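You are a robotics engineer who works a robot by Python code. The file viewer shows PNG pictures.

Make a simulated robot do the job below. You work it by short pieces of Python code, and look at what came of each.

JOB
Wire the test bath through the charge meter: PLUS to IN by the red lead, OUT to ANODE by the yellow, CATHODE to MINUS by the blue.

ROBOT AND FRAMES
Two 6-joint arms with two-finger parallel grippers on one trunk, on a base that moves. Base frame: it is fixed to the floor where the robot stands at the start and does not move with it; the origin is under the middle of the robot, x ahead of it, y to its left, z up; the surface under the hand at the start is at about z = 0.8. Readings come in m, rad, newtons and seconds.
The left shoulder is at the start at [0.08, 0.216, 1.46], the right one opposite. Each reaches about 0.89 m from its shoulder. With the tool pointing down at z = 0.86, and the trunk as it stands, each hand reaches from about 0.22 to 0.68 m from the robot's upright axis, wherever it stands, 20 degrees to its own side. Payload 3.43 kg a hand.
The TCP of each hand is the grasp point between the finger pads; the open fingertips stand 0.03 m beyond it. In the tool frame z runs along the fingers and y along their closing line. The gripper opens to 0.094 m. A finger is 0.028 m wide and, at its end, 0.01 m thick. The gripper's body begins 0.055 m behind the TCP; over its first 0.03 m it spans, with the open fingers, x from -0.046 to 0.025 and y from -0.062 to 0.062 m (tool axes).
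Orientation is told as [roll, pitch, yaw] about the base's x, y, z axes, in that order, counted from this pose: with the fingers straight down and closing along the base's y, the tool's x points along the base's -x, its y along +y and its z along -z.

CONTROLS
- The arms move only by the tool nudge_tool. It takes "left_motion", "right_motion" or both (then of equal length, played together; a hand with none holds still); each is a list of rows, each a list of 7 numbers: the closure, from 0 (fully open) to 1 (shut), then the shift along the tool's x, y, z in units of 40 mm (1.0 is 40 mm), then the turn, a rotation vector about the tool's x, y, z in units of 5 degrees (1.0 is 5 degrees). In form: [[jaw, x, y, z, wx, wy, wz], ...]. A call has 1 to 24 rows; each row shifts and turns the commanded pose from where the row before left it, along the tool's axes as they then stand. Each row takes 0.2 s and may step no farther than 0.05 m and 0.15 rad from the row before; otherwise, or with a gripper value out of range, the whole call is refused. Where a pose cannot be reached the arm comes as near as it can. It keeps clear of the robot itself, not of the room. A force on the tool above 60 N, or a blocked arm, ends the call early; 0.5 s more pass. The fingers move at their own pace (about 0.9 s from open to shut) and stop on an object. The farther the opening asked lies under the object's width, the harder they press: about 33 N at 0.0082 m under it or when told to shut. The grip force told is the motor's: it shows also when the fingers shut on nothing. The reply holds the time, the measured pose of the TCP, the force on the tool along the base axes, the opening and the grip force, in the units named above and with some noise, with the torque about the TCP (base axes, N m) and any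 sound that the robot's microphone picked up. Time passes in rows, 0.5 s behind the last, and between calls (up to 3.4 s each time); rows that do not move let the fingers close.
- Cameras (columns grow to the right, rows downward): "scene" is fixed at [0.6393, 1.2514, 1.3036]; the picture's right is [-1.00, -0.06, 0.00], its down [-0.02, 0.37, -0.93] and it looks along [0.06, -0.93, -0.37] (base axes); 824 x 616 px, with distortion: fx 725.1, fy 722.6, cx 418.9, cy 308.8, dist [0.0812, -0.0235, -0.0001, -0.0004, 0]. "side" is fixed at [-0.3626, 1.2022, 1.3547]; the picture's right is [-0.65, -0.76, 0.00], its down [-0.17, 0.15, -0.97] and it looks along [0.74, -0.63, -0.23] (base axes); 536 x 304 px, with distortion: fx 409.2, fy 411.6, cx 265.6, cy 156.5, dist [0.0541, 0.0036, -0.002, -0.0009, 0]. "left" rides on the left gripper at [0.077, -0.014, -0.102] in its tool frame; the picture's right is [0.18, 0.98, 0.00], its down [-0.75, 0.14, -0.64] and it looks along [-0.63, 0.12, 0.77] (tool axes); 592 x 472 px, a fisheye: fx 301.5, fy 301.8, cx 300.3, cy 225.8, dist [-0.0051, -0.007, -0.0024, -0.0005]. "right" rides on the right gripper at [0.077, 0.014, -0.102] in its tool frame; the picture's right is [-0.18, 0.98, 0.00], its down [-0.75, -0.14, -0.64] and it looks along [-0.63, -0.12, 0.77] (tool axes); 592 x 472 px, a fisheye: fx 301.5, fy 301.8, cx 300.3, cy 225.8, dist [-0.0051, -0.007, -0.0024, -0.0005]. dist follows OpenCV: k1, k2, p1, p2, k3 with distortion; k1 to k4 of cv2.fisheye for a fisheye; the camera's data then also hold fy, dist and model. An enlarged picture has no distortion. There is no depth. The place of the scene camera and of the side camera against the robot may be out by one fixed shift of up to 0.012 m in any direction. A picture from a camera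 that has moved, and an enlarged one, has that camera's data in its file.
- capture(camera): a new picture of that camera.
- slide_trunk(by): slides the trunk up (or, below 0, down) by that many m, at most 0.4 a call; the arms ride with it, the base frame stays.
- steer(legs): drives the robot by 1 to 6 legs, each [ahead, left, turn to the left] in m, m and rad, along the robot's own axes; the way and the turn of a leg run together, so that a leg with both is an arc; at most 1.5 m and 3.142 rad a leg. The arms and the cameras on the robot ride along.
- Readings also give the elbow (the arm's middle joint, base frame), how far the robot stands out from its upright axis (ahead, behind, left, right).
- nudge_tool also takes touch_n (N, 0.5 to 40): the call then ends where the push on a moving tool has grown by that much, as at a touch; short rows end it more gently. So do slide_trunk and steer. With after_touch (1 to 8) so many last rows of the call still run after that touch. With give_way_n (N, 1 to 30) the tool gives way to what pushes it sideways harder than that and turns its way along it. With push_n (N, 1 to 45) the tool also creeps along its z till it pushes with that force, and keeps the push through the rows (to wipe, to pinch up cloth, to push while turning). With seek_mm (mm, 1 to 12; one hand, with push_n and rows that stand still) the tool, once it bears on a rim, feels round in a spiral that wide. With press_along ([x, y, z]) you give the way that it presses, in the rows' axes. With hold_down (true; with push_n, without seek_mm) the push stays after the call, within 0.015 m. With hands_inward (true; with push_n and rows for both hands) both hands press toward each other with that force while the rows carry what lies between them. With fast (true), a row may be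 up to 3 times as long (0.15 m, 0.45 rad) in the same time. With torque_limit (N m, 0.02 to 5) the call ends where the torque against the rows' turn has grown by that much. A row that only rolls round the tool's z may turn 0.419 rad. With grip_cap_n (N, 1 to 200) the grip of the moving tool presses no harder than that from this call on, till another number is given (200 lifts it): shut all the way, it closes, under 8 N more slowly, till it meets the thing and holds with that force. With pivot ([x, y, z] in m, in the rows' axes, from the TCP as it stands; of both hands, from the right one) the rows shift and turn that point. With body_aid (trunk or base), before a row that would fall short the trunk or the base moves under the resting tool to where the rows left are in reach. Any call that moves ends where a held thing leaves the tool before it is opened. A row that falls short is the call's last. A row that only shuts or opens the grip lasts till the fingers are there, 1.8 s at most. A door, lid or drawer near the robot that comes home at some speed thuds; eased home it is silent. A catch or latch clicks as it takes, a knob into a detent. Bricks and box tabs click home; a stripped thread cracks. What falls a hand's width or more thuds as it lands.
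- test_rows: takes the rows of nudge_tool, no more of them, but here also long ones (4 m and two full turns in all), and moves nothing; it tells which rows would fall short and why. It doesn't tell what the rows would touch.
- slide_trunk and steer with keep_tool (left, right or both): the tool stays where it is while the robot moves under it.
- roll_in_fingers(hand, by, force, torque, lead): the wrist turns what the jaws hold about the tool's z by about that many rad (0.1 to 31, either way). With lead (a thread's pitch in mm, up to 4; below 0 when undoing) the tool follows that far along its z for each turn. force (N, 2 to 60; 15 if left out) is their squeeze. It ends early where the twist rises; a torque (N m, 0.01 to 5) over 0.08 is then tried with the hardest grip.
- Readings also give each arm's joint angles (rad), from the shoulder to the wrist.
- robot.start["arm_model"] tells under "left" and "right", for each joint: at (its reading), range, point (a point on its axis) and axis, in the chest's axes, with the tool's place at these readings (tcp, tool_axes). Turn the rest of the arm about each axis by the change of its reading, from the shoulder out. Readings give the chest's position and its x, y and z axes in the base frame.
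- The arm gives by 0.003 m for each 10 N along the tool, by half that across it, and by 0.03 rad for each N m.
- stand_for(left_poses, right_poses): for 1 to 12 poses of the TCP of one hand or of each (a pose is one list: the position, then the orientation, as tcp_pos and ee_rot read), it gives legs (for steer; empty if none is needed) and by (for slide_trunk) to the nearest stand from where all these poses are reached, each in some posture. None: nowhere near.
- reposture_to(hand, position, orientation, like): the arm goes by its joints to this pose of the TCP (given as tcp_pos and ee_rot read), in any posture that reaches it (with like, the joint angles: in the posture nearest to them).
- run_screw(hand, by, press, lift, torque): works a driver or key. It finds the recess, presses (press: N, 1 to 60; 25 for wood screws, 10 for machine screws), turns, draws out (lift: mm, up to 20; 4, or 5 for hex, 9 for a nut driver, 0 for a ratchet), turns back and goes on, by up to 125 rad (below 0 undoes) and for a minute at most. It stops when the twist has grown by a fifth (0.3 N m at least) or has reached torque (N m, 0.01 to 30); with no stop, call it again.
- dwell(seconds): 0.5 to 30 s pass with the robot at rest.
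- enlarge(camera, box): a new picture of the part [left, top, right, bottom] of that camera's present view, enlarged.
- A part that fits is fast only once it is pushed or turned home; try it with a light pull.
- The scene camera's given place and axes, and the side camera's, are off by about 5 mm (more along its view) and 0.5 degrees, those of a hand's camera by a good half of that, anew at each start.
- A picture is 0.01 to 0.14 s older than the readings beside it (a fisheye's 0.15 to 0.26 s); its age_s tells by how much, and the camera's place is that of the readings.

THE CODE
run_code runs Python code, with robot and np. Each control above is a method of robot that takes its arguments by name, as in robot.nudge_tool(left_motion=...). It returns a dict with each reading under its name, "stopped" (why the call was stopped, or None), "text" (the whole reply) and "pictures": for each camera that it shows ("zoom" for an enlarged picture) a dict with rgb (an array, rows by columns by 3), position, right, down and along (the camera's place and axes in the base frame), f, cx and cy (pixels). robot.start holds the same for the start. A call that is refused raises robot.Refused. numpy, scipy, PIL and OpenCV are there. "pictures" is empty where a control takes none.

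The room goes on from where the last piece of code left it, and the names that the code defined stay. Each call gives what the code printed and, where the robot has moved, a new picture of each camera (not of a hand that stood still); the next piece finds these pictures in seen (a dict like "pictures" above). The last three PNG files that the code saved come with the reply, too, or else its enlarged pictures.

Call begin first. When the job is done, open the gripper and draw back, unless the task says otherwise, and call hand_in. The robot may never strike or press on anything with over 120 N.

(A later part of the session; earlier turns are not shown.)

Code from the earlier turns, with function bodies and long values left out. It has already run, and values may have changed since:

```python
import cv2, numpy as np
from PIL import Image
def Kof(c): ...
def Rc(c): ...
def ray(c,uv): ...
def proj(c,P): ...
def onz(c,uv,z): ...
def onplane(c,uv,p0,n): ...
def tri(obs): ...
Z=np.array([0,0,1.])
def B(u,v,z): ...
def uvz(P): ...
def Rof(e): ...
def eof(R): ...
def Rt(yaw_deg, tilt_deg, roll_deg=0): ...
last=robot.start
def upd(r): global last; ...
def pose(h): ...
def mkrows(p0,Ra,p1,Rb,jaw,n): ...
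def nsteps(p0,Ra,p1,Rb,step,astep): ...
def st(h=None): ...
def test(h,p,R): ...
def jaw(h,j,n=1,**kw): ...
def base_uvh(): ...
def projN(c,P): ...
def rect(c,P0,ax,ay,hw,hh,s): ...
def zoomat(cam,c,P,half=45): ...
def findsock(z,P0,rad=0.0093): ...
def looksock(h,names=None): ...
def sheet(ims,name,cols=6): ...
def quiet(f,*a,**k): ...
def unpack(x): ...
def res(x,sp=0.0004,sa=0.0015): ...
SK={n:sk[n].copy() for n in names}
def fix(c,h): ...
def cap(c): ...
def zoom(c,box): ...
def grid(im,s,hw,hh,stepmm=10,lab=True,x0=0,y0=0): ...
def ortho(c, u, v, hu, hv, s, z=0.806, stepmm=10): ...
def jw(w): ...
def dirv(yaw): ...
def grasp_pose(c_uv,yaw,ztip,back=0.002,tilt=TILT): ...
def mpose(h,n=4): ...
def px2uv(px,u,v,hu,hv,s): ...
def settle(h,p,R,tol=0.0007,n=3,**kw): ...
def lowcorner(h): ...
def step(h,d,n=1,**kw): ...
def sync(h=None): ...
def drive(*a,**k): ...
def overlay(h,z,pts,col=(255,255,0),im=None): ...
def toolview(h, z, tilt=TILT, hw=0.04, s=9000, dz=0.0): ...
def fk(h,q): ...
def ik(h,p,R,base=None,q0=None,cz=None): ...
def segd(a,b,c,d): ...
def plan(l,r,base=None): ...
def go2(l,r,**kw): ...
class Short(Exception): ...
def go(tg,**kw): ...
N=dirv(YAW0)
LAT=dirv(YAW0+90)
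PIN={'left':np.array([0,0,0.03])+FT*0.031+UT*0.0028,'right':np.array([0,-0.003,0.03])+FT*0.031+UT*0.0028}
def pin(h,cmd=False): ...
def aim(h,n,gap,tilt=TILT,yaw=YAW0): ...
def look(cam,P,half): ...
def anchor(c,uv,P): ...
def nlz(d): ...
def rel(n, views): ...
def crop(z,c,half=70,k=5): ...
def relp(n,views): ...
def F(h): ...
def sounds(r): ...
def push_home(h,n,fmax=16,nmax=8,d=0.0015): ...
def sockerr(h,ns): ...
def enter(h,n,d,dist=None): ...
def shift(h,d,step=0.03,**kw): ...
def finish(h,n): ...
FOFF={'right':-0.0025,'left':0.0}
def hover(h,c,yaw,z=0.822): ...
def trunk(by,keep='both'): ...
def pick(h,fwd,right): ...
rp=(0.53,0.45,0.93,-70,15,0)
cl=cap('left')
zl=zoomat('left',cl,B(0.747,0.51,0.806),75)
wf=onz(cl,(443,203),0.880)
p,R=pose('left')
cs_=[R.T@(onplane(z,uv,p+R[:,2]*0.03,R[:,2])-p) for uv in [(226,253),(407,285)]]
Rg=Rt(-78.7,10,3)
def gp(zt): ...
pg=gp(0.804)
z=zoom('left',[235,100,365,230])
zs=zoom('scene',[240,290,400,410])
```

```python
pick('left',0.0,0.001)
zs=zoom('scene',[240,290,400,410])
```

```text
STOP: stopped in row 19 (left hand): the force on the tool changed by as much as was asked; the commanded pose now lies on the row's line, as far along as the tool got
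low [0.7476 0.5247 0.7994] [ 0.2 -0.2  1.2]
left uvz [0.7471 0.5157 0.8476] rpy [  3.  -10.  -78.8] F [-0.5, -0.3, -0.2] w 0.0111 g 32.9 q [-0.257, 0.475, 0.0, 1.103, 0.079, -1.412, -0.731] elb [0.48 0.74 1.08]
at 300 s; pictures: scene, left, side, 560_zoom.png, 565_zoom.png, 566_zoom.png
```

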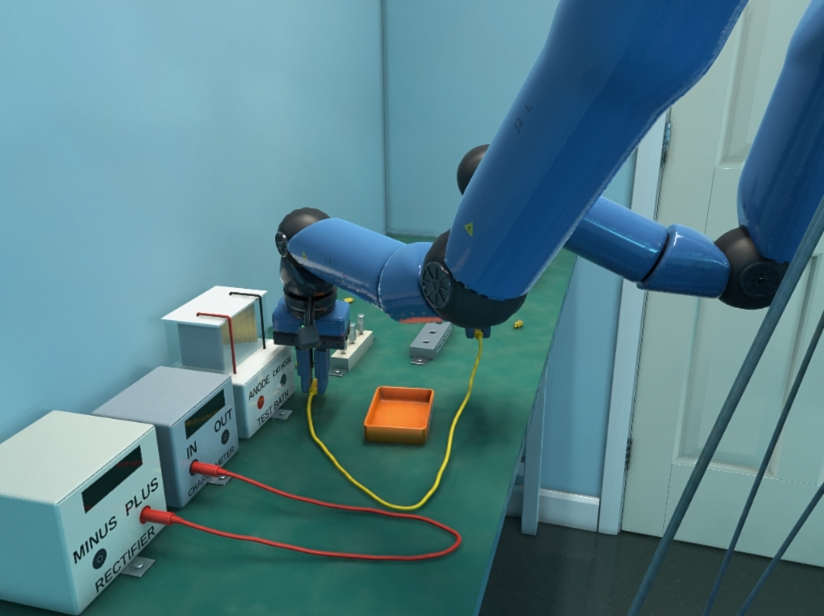

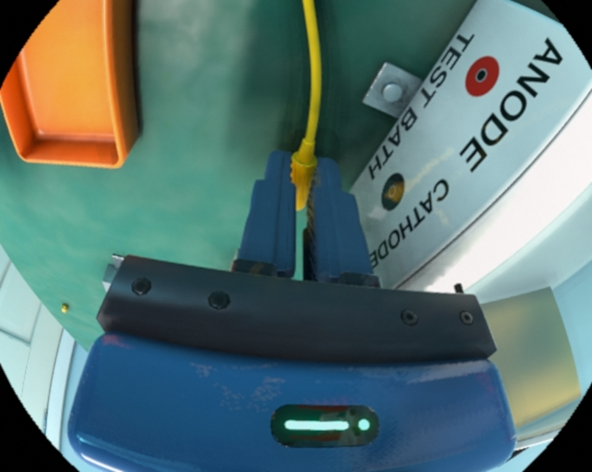

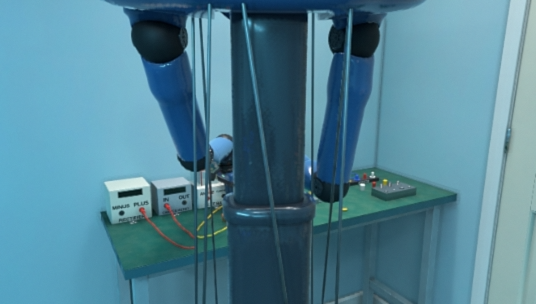

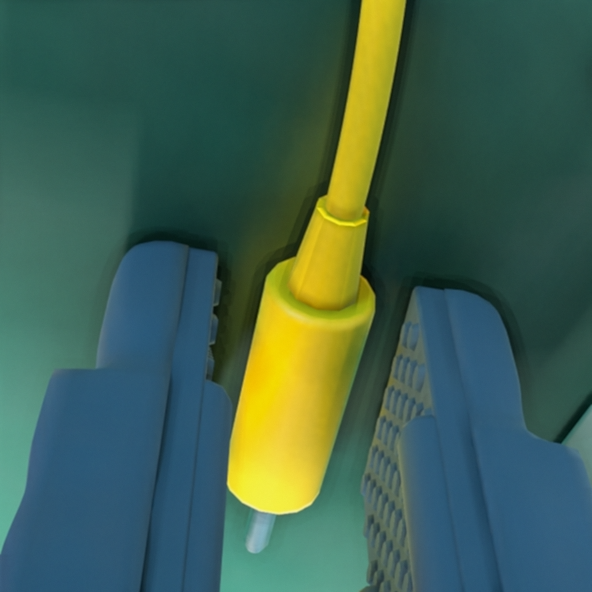

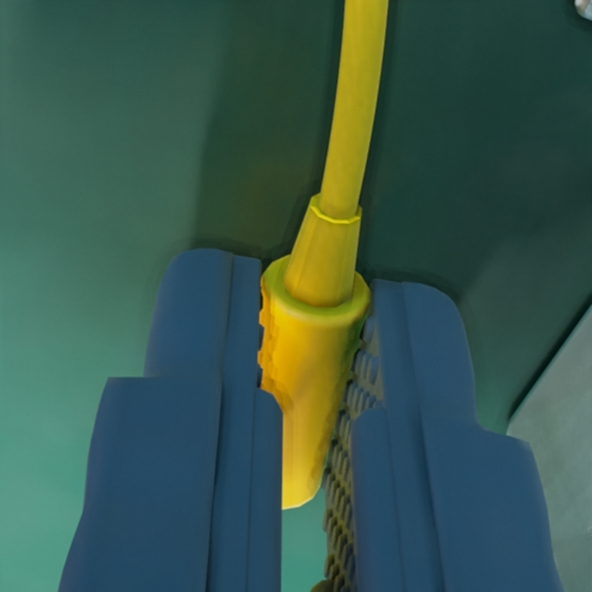

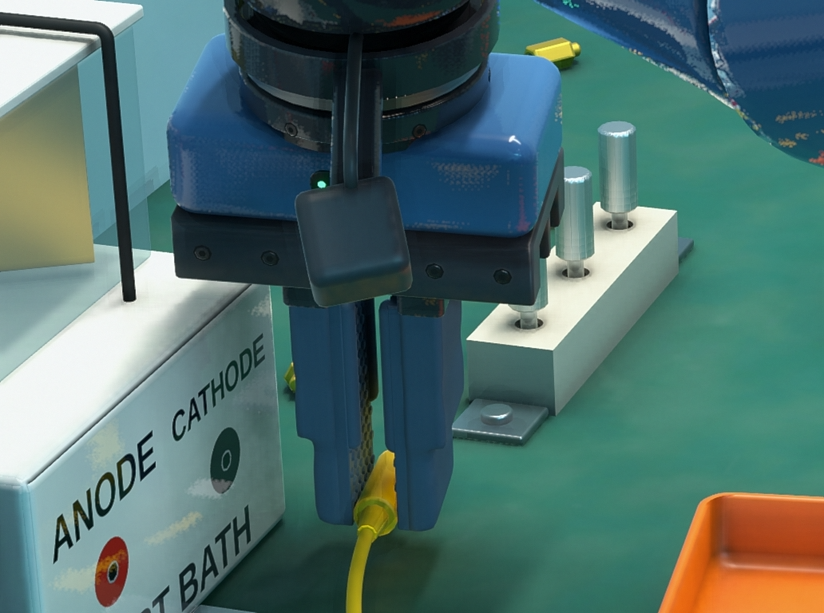

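```python
go2((0.725,0.53,0.91,-75,12,0),None,step=0.006)
trunk(0.07);st()
stages=[((0.715,0.58,0.96,-62,15,0),(0.54,0.46,0.98,-58,20,0)),
        ((0.69,0.67,1.02,-35,22,0),(0.57,0.49,1.03,-35,27,0)),
        ((0.63,0.745,1.07,-12,32,0),(0.60,0.545,1.07,-12,32,0))]
for l,r in stages: plan(l,r)
for l,r in stages:
    rr=go2(l,r,step=0.008,astep=0.04)
    if rr['stopped']: break
st()
```

```text
left uvz [0.7236 0.5293 0.9106] rpy [  0.1 -11.7 -75.1] F [0.6, -0.2, 0.7] w 0.0111 g 33.1 q [-0.243, 0.391, 0.0, 1.215, 0.129, -1.443, -0.686] elb [0.46 0.76 1.14]
right uvz [0.5302 0.4494 0.9298] rpy [ -0.2 -15.  -70.2] F [-1.2, 1.0, 0.2] w 0.0107 g 32.7 q [-0.499, 0.017, 0.0, 1.763, -0.257, -1.717, 1.293] elb [0.2  0.47 1.1 ]
base uv [0.1604 0.6881] hd -22.2 chest z 1.4605 out [0.628, 0.378, 0.37, 0.38] t 305.3
left q[-0.17  0.24  0.    1.57  0.13 -1.59 -0.51] margin 0.42 err 0.000 | right q[-0.56  0.02 -0.    1.9  -0.33 -1.77  1.09] margin 0.24 err 0.000 gap 0.065
left q[-0.04  0.02  0.    2.02  0.07 -1.66 -0.16] margin 0.34 err 0.000 | right q[-0.63  0.04 -0.    2.   -0.35 -1.71  0.75] margin 0.29 err 0.000 gap 0.066
left q[-0.02 -0.27  0.    2.41 -0.11 -1.6   0.17] margin 0.15 err 0.000 | right q[-0.7   0.09  0.    2.05 -0.27 -1.64  0.43] margin 0.36 err 0.000 gap 0.053
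left uvz [0.6301 0.7449 1.0697] rpy [ -0.3 -31.9 -11.7] F [0.6, -0.3, -0.4] w 0.0111 g 33.0 q [-0.023, -0.26, 0.0, 2.419, -0.105, -1.613, 0.173] elb [0.26 0.88 1.1 ]
right uvz [0.6004 0.5471 1.069 ] rpy [  0.1 -31.9 -11.9] F [-0.3, -0.1, -0.2] w 0.0107 g 33.0 q [-0.698, 0.093, 0.0, 2.053, -0.265, -1.646, 0.431] elb [0.22 0.48 1.1 ]
base uv [0.1604 0.6881] hd -22.2 chest z 1.4605 out [0.489, 0.378, 0.37, 0.38] t 314.2
at 314 s; pictures: scene, right, left, side
```

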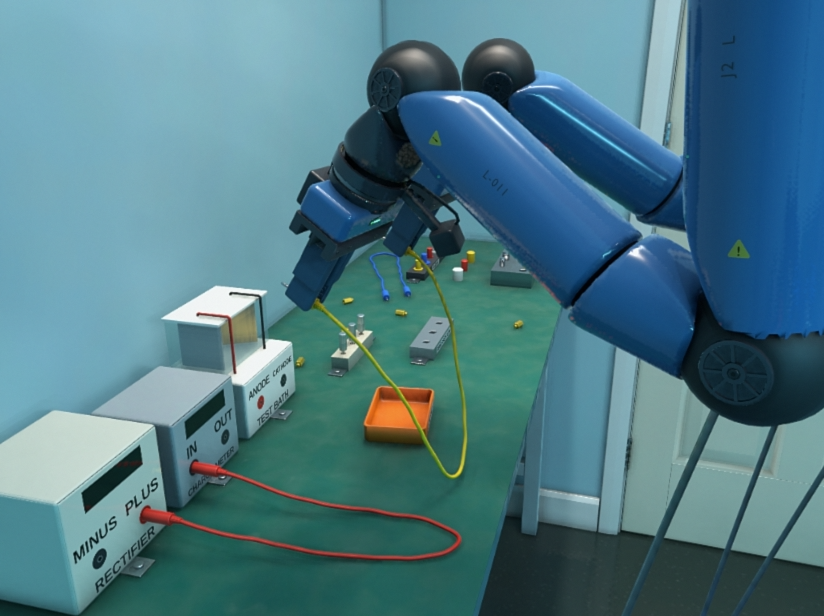

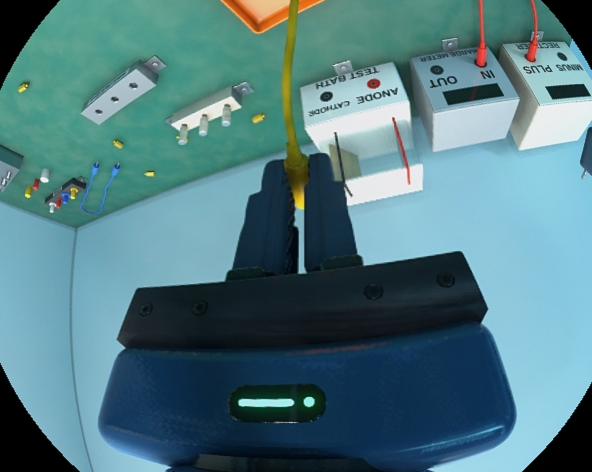

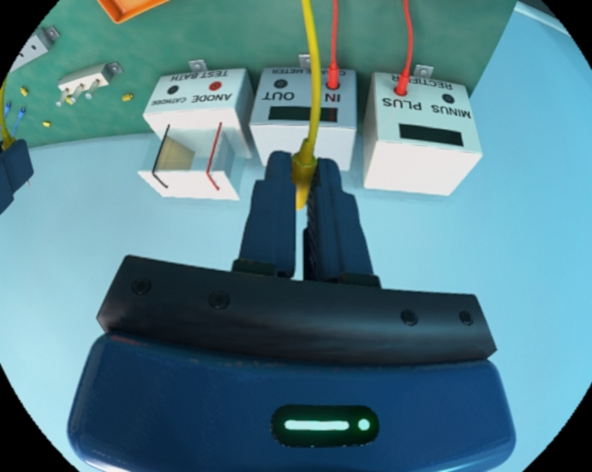

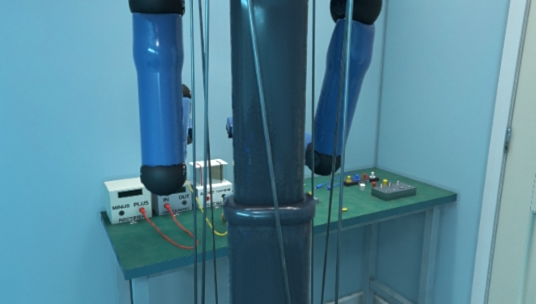

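```python
drive(0.16,0.65,0,keep_tool='both');st()
TL={'left':10,'right':12}
def setpin(h,tilt,y,fwd=0.031,up=0.0028):
    t=np.radians(tilt);TL[h]=tilt
    PIN[h]=np.array([0,y,0.03])+np.array([-np.cos(t),0,np.sin(t)])*fwd+np.array([-np.sin(t),0,-np.cos(t)])*up
setpin('left',10,-0.0008,0.0315,0.002)
stages=[((0.65,0.74,1.02,0,25,0),(0.63,0.55,1.04,0,25,0)),
        ((0.715,0.695,0.92,0,12,0),(0.70,0.51,0.96,10,15,0))]
for l,r in stages: plan(l,r)
for l,r in stages:
    rr=go2(l,r,step=0.008,astep=0.04)
    if rr['stopped']: break
go({'left':aim('left','OUT',0.008,tilt=10),'right':(B(0.725,0.505,0.93),Rt(10,15))},step=0.004);upd(robot.dwell(seconds=0.5));st()
print(nlz(pin('left')-SK['OUT']))
P=SK['OUT']-N*0.02
za=look('scene',P,45);zb=look('right',P,45)
print(proj(za,SK['OUT']),proj(za,pin('left')),proj(zb,SK['OUT']),proj(zb,pin('left')))
```

```text
left uvz [0.6301 0.7429 1.0703] rpy [ -0.3 -32.  -11.9] F [-0.4, 0.5, -1.6] w 0.0111 g 33.0 q [-0.332, -0.056, 0.0, 2.225, -0.063, -1.614, 0.108] elb [0.26 0.86 1.1 ]
right uvz [0.6002 0.5443 1.0685] rpy [  0.1 -31.6 -12.2] F [-0.6, -0.2, -0.6] w 0.0107 g 32.7 q [-0.483, -0.091, 0.0, 2.26, -0.344, -1.716, 0.562] elb [0.24 0.44 1.1 ]
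base uv [0.1606 0.6481] hd -0.2 chest z 1.4598 out [0.5, 0.393, 0.382, 0.349] t 319.4
left q[-0.36  0.02  0.    2.01 -0.15 -1.62  0.33] margin 0.39 err 0.000 | right q[-0.37 -0.01 -0.    2.11 -0.15 -1.69  0.32] margin 0.32 err 0.000 gap 0.044
left q[-0.37  0.3  -0.    1.37 -0.08 -1.48  0.37] margin 0.53 err 0.000 | right q[-0.17  0.17  0.    1.67  0.   -1.58 -0.01] margin 0.43 err 0.000 gap 0.050
left uvz [0.7415 0.6891 0.8643] rpy [ 0.1 -9.8  0.2] F [-0.1, 0.0, -0.2] w 0.0111 g 32.5 q [-0.36, 0.44, 0.0, 0.991, -0.065, -1.271, 0.382] elb [0.42 0.8  1.15]
right uvz [0.7244 0.5048 0.9296] rpy [ -0.3 -15.1  10. ] F [-0.4, 0.1, -0.1] w 0.0107 g 33.2 q [-0.147, 0.225, 0.0, 1.508, 0.003, -1.471, -0.031] elb [0.35 0.46 1.11]
base uv [0.1606 0.6481] hd -0.2 chest z 1.4598 out [0.616, 0.393, 0.382, 0.349] t 329.0
[-6.8  1.   0.2]
[308.9576 288.8106] [340.0533 296.2395] [184.9584 399.0794] [206.6435 377.8356]
at 329 s; pictures: scene, right, left, side, 582_zoom.png, 584_zoom.png
```

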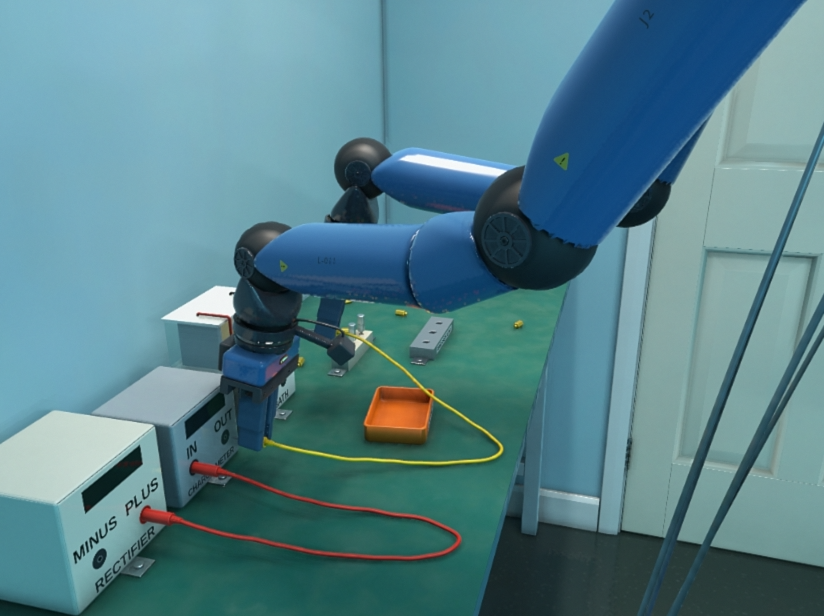

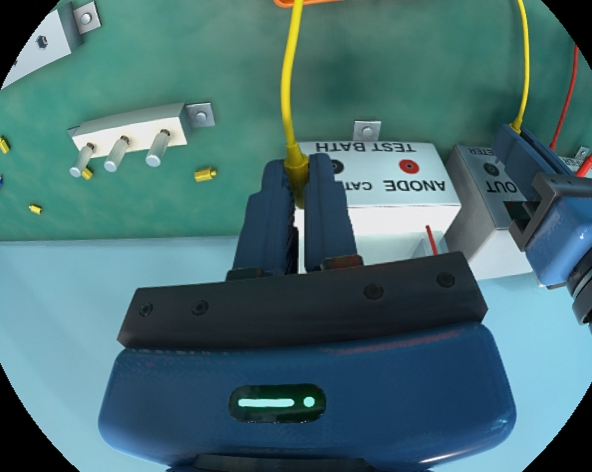

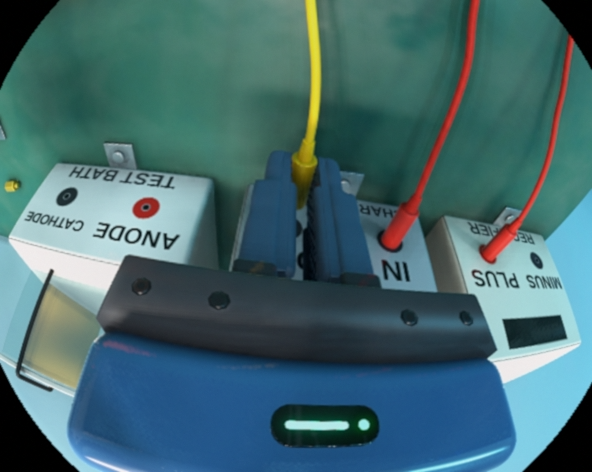

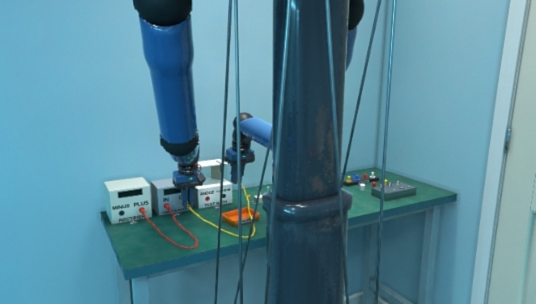

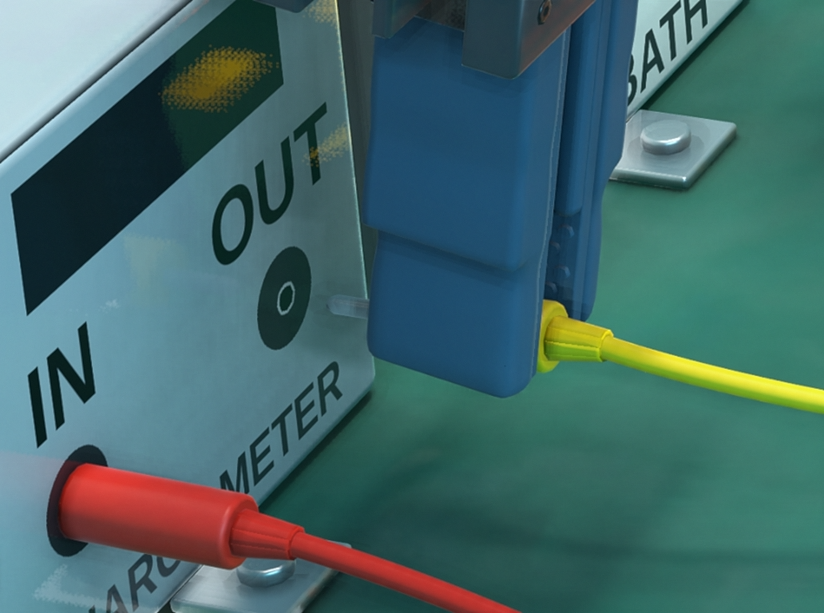

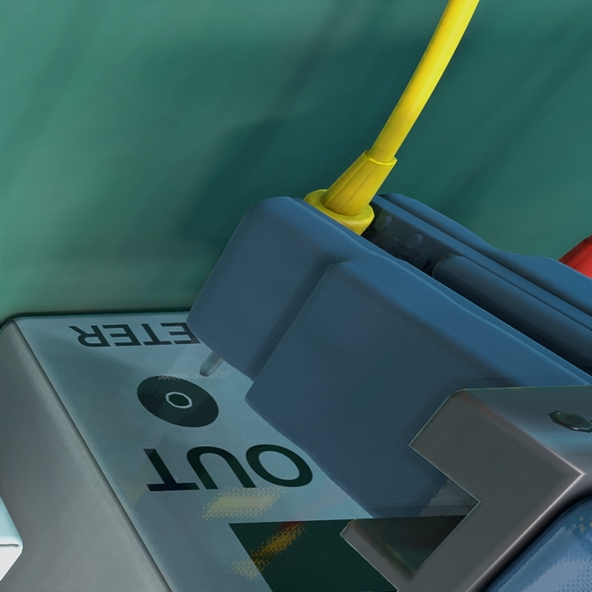

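```python
a,b=rel('OUT',[(za,(286.5,298.5),(338,305),(606,345)),(zb,(179,400),(207,370),(380,160))])
d=a-SK['OUT']
sheet([crop(za,(315,300),50,7),crop(zb,(195,385),50,7)],'c0.png')
shift('left',-LAT*(d@LAT)-Z*d[2]+N*(-0.005-d@N),step=0.002);upd(robot.dwell(seconds=0.5));print(nlz(pin('left')-SK['OUT']))
za=look('scene',P,45);zb=look('right',P,45)
sheet([crop(za,(305,300),50,7),crop(zb,(190,390),50,7)],'c.png')
```

```text
ball [-10.2   0.2   0.6] [0.24 0.24] boot [-62.5   0.2   1.3] [0.4 0.4] len 52.3 yaw -0.1 pitch -0.8
[-3.4 -0.5 -0.8]
at 330 s; pictures: scene, left, side, c0.png, c.png
```

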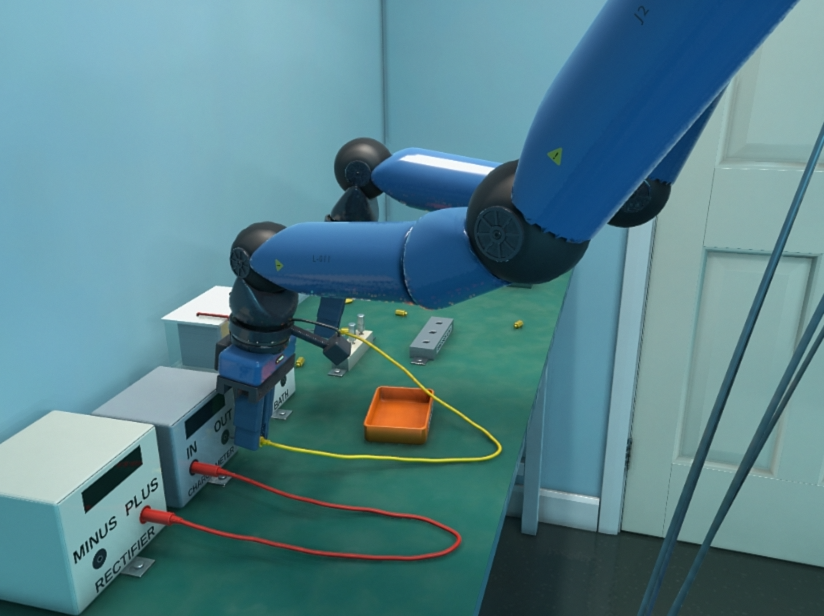

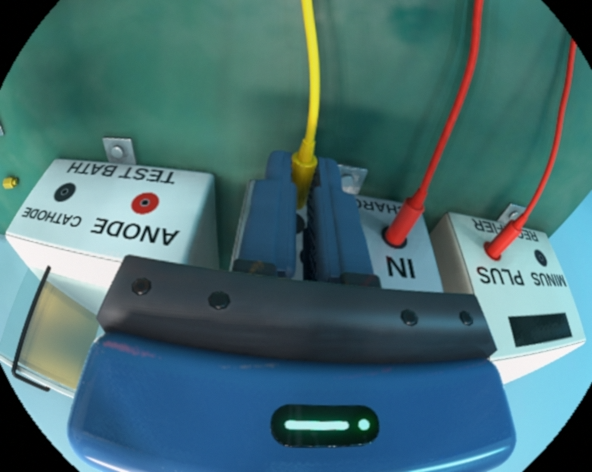

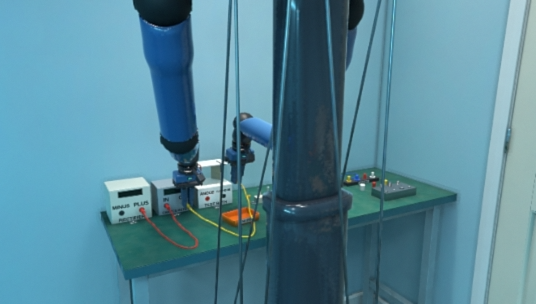

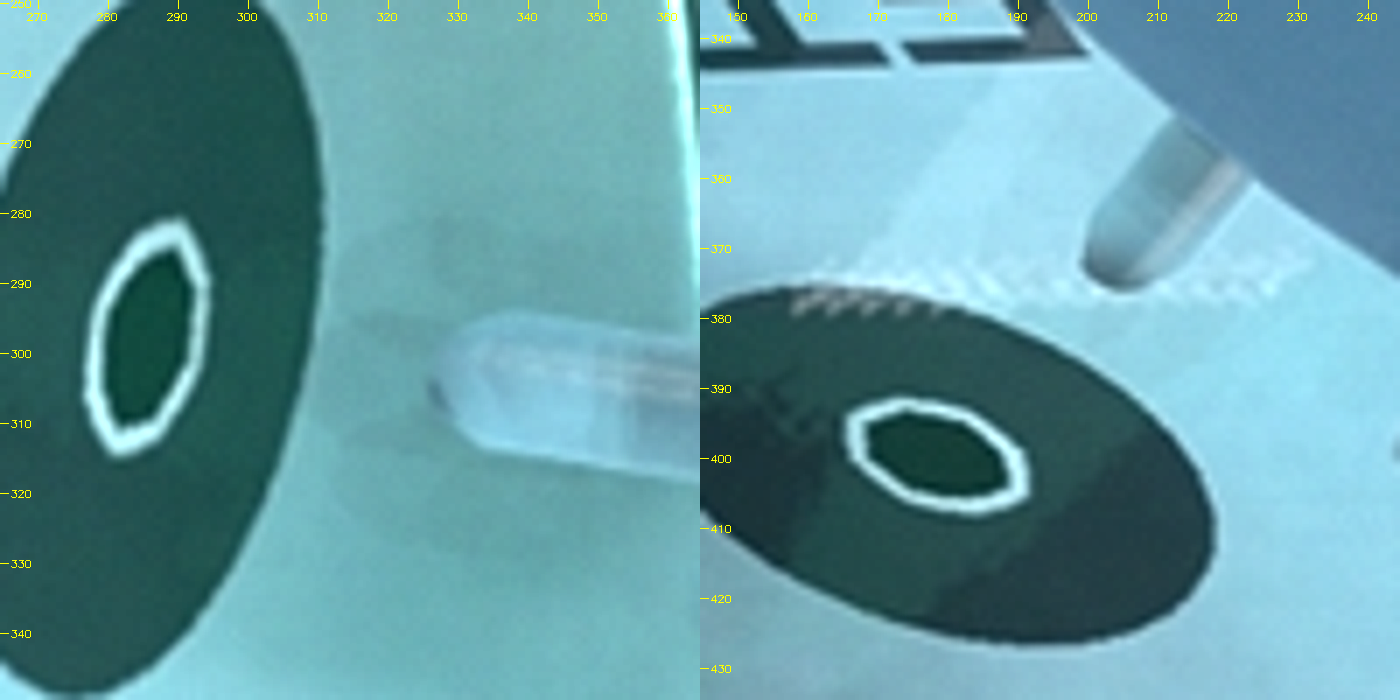

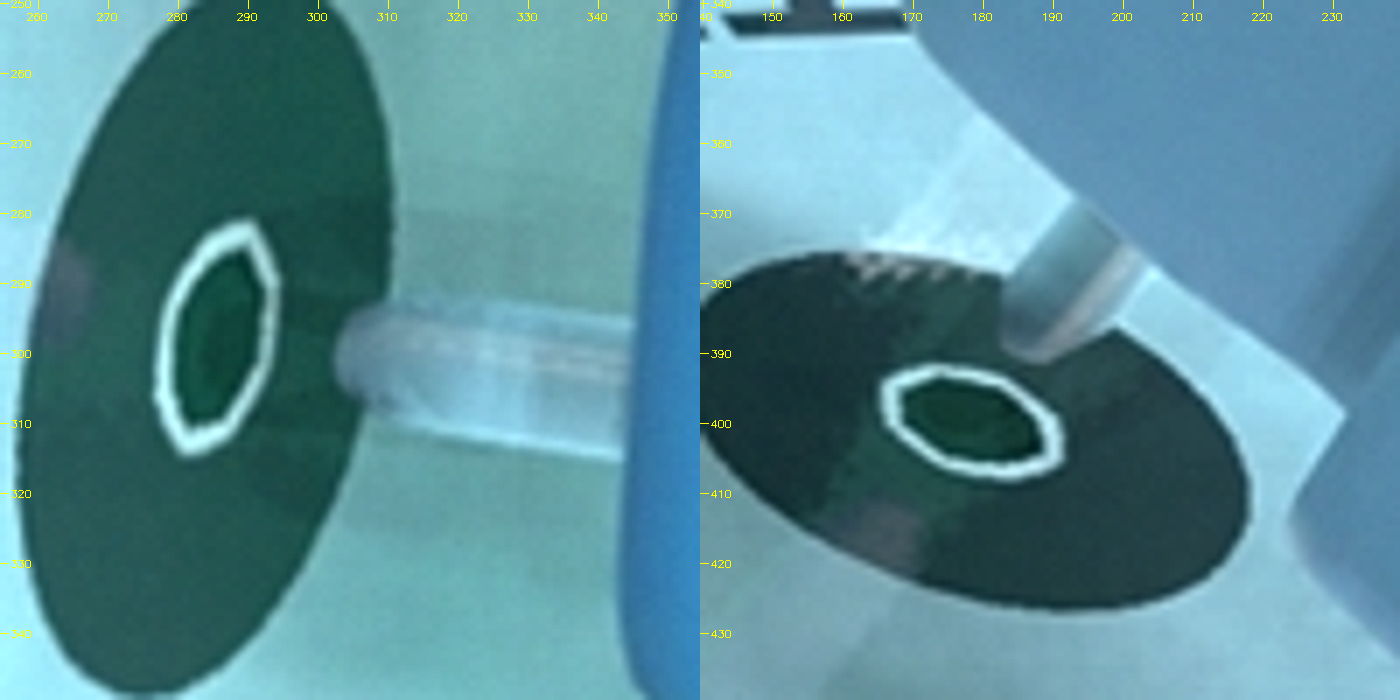

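```python
d=relp('OUT',[(za,(285.7,297.8),(312,301.3)),(zb,(178.4,399.7),(189.5,384.5))])
def push_home(h,n,fmax=15,nmax=14,d=0.0015):
    snap=False
    for i in range(nmax):
        r=shift(h,N*d,step=0.00075);s=sounds(r);snap|=any('snap' in x for x in s)
        print(nlz(pin(h)-SK[n]),F(h),last[h+'_moment'],last[h+'_width'],s)
        if r['stopped'] or np.linalg.norm(F(h))>(fmax if snap else 19): break
    return snap
if abs(d@LAT)<0.002 and abs(d[2])<0.002:
    enter('left','OUT',d)
    if (pin('left')-SK['OUT'])@N>0.003: print(push_home('left','OUT'))
za=look('scene',P,45)
```

```text
ball [-5.  -0.3 -0. ] [0.11 0.11]
[2.7 0.2 0.5] [-0.5 -0.3 -0.3] [0.02, 0.01, 0.03] []
[ 2.4 -0.1  0.8] [ 0.2  0.1 -0.3] [0.01, 0.03, 0.0] []
[4.4 0.8 0.6] [-1.5 -0.5  1.3] [-0.03, 0.0, -0.02] []
[ 5.6  0.2 -0.1] [-2.7 -2.1 -1.1] [-0.01, 0.15, -0.05] []
[8.3 0.6 0.6] [-3.  -1.9  1.5] [-0.05, 0.06, -0.06] 0.0111 []
[ 9.2 -0.8 -0.5] [-4.2 -1.7  1.1] [-0.05, 0.09, -0.07] 0.0111 []
[9.8 0.5 0.4] [-5.5 -1.9  0.4] [-0.06, 0.13, -0.03] 0.0111 []
[10.7 -0.7 -0.5] [-6.6 -1.2  0.4] [0.0, 0.2, -0.06] 0.0111 []
[10.7 -0.7 -0.5] [-7.5 -1.8  0.3] [0.03, 0.2, -0.05] 0.0111 []
[11.1 -0.6 -0.5] [-9.3 -2.4  1. ] [0.01, 0.24, -0.08] 0.0111 []
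[11.   1.   0.1] [-10.4  -1.7   0.7] [-0.03, 0.26, -0.08] 0.0111 []
[14.2 -0.   0.5] [-9.9 -1.2 -0.2] [0.02, 0.24, -0.08] 0.0111 ['heard: snap']
[14.8 -0.1  0.5] [-9.2 -2.4  0.5] [0.0, 0.25, -0.03] 0.0111 []
[15.2  0.4 -0.8] [-11.9  -3.9   1. ] [0.0, 0.27, -0.09] 0.0111 []
[15.3  0.5 -0.9] [-13.3  -2.5   1.3] [-0.04, 0.29, -0.03] 0.0111 []
[15.4  0.5 -1. ] [-15.   -1.5   1.8] [0.0, 0.26, -0.01] 0.0111 []
True
at 342 s; pictures: scene, left, side, 611_zoom.png
```

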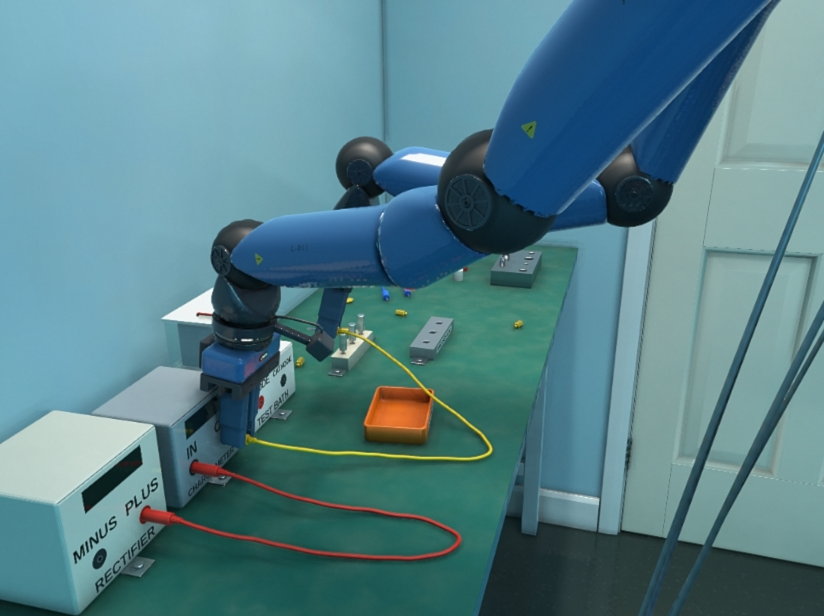

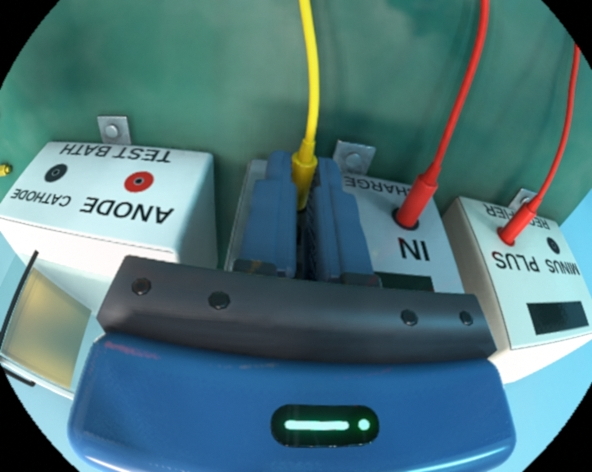

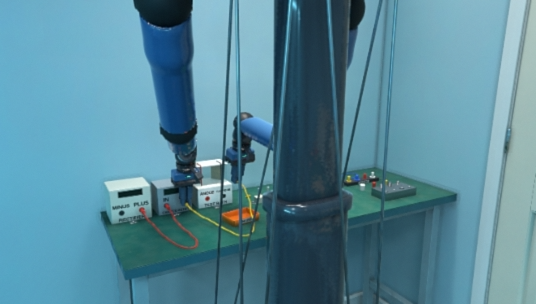

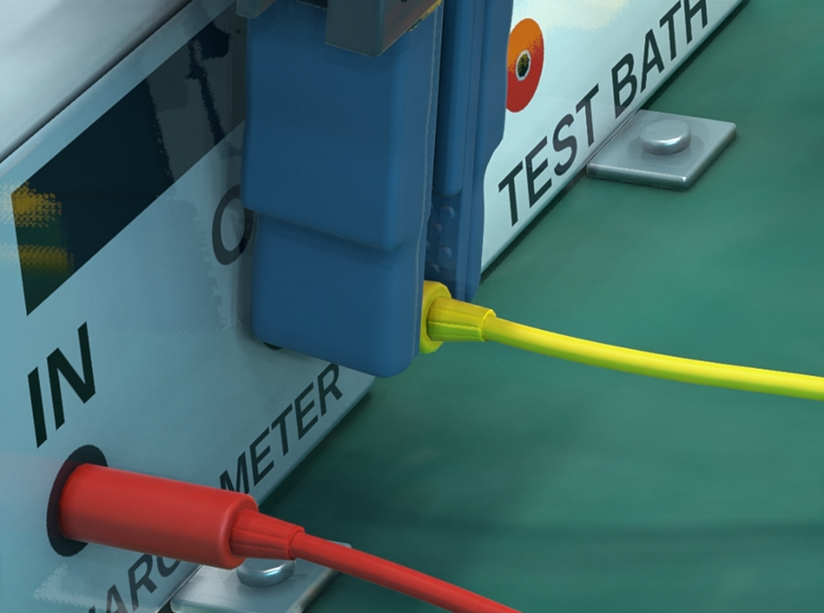

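```python
finish('left','OUT')
OBS_HI=(0.72,0.805,0.93,-15,15,0);OBS_LO=(0.70,0.805,0.90,-25,40,0)
go2(OBS_HI,None,step=0.015)
p,R=aim('right','ANODE',0.02)
go({'right':(p+Z*0.04,R)},step=0.008)
go({'right':(p+Z*0.005,R)},step=0.006)
go({'right':aim('right','ANODE',0.007)},step=0.003);upd(robot.dwell(seconds=0.5));st('right');print(nlz(pin('right')-SK['ANODE']))
P=SK['ANODE']-N*0.02
za=look('left',P,45)
go2(OBS_LO,None,step=0.01,astep=0.06);upd(robot.dwell(seconds=0.5))
zb=look('left',P,45);zc=look('scene',P,45)
for z in (za,zb,zc): print(uvz(z['position']),proj(z,SK['ANODE']),proj(z,pin('right')))
```

```text
back [15.3  0.5 -1. ] [-13.7  -1.3   2.5]
back [15.4  0.5 -0.9] [-10.6  -2.2   0.7]
back [15.3  0.4 -0.9] [-6.5 -2.  -1.2]
back [15.3  0.3 -0.9] [-4.5 -3.5 -2.7]
back [15.3  0.4 -0.8] [-3.1 -2.8 -3.1]
back [15.2  0.4 -0.9] [-0.6 -3.6 -2.9]
back [15.2  0.3 -0.9] [ 2.2 -3.8 -3.3]
fwd [15.3  0.3 -0.9] [ 0.6 -1.9 -4.8]
fwd [15.3  0.4 -0.9] [-1.8 -0.5 -2.5]
fwd [15.3  0.4 -0.8] [-4.5 -1.9 -1.8]
open [ 0.2  0.4 -0.3] 0.026 [-1.8  1.3  0.7]
[-0.3  0.1 -0.4]
right uvz [0.7397 0.5984 0.8633] rpy [  0.2 -12.2   0.5] F [0.2, -0.2, 0.5] w 0.0107 g 33.1 q [-0.346, 0.396, 0.0, 1.052, -0.07, -1.244, 0.347] elb [0.4  0.49 1.14]
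[-8.5 -0.   0.3]
[0.6204 0.8185 1.008 ] [411.7491 388.8641] [378.4355 367.8744]
[0.5821 0.845  0.9291] [419.9575 363.0489] [381.5182 353.4118]
[0.3509 1.3607 1.3036] [318.7058 292.1763] [362.1644 288.1735]
at 363 s; pictures: scene, right, left, side, 633_zoom.png, 637_zoom.png, 639_zoom.png
```

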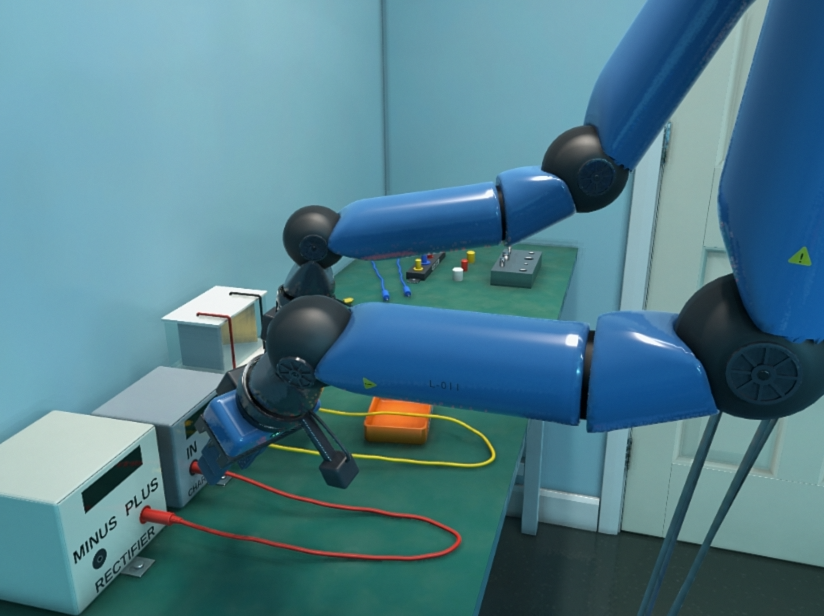

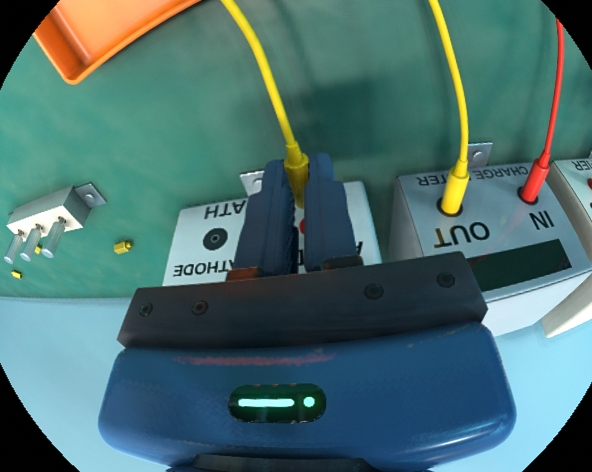

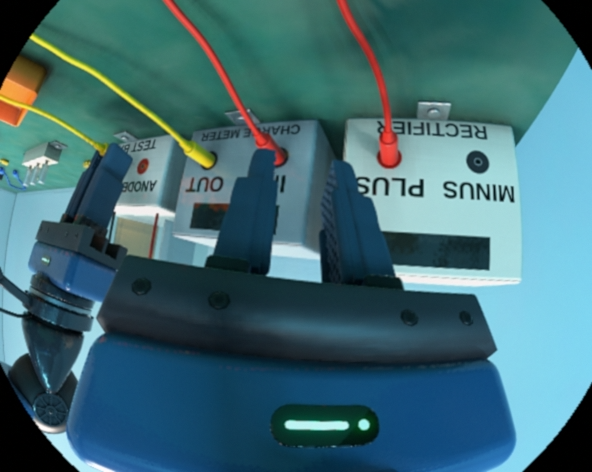

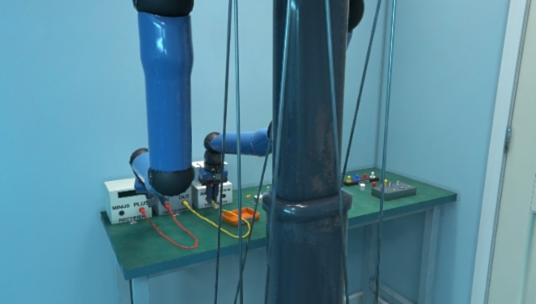

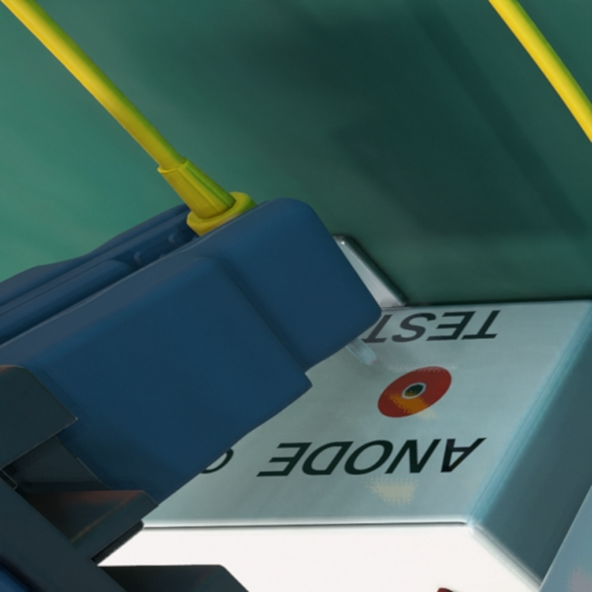

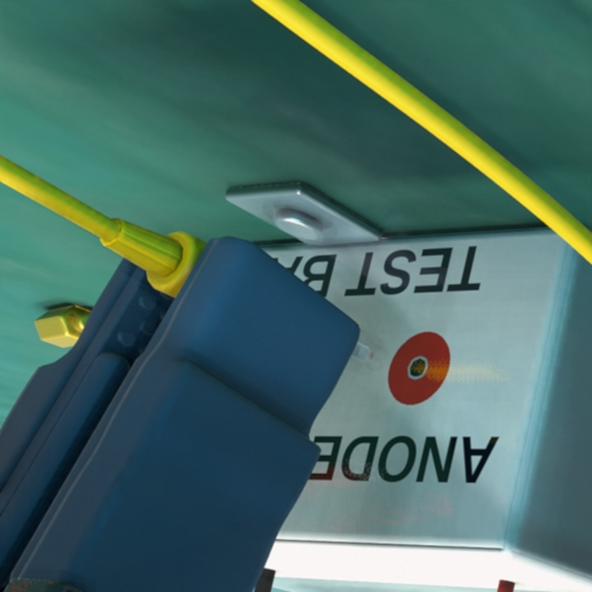

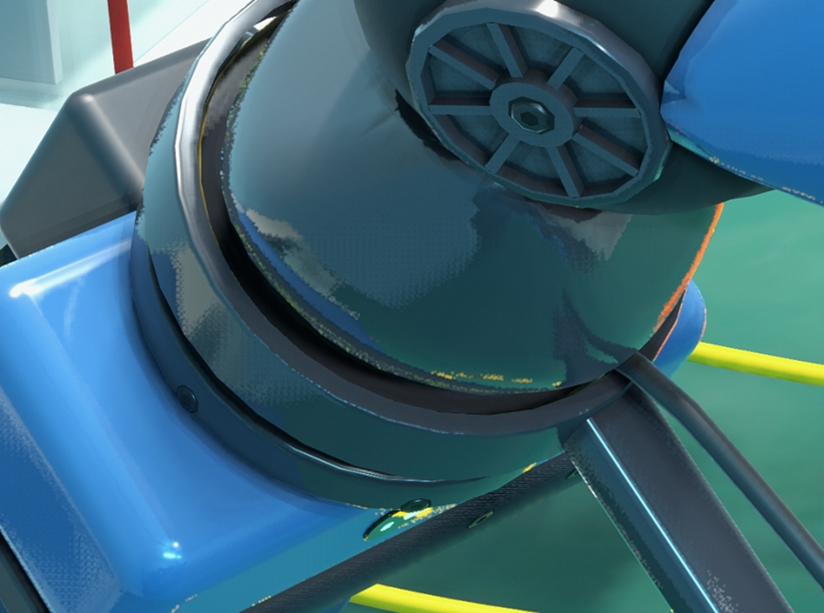

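```python
a,b=rel('ANODE',[(za,(414,391),(368,357),(173,167)),(zb,(418,368),(367,352),(111,233))])
d=a-SK['ANODE']
sheet([crop(za,(390,375),50,7),crop(zb,(390,360),50,7)],'c0.png')
shift('right',-LAT*(d@LAT)-Z*d[2]+N*(-0.0055-d@N),step=0.002);upd(robot.dwell(seconds=0.5));print(nlz(pin('right')-SK['ANODE']))
zb=look('left',P,45)
go2(OBS_HI,None,step=0.01,astep=0.06);upd(robot.dwell(seconds=0.5))
za=look('left',P,45)
sheet([crop(za,(400,380),50,7),crop(zb,(405,360),50,7)],'c.png')
```

```text
ball [-13.3  -0.3   1.9] [0.39 0.39] boot [-65.3  -0.6   2.3] [0.06 0.06] len 52.0 yaw 0.4 pitch -0.3
[-0.7  0.2  0.3]
at 367 s; pictures: scene, right, left, side, c0.png, c.png
```

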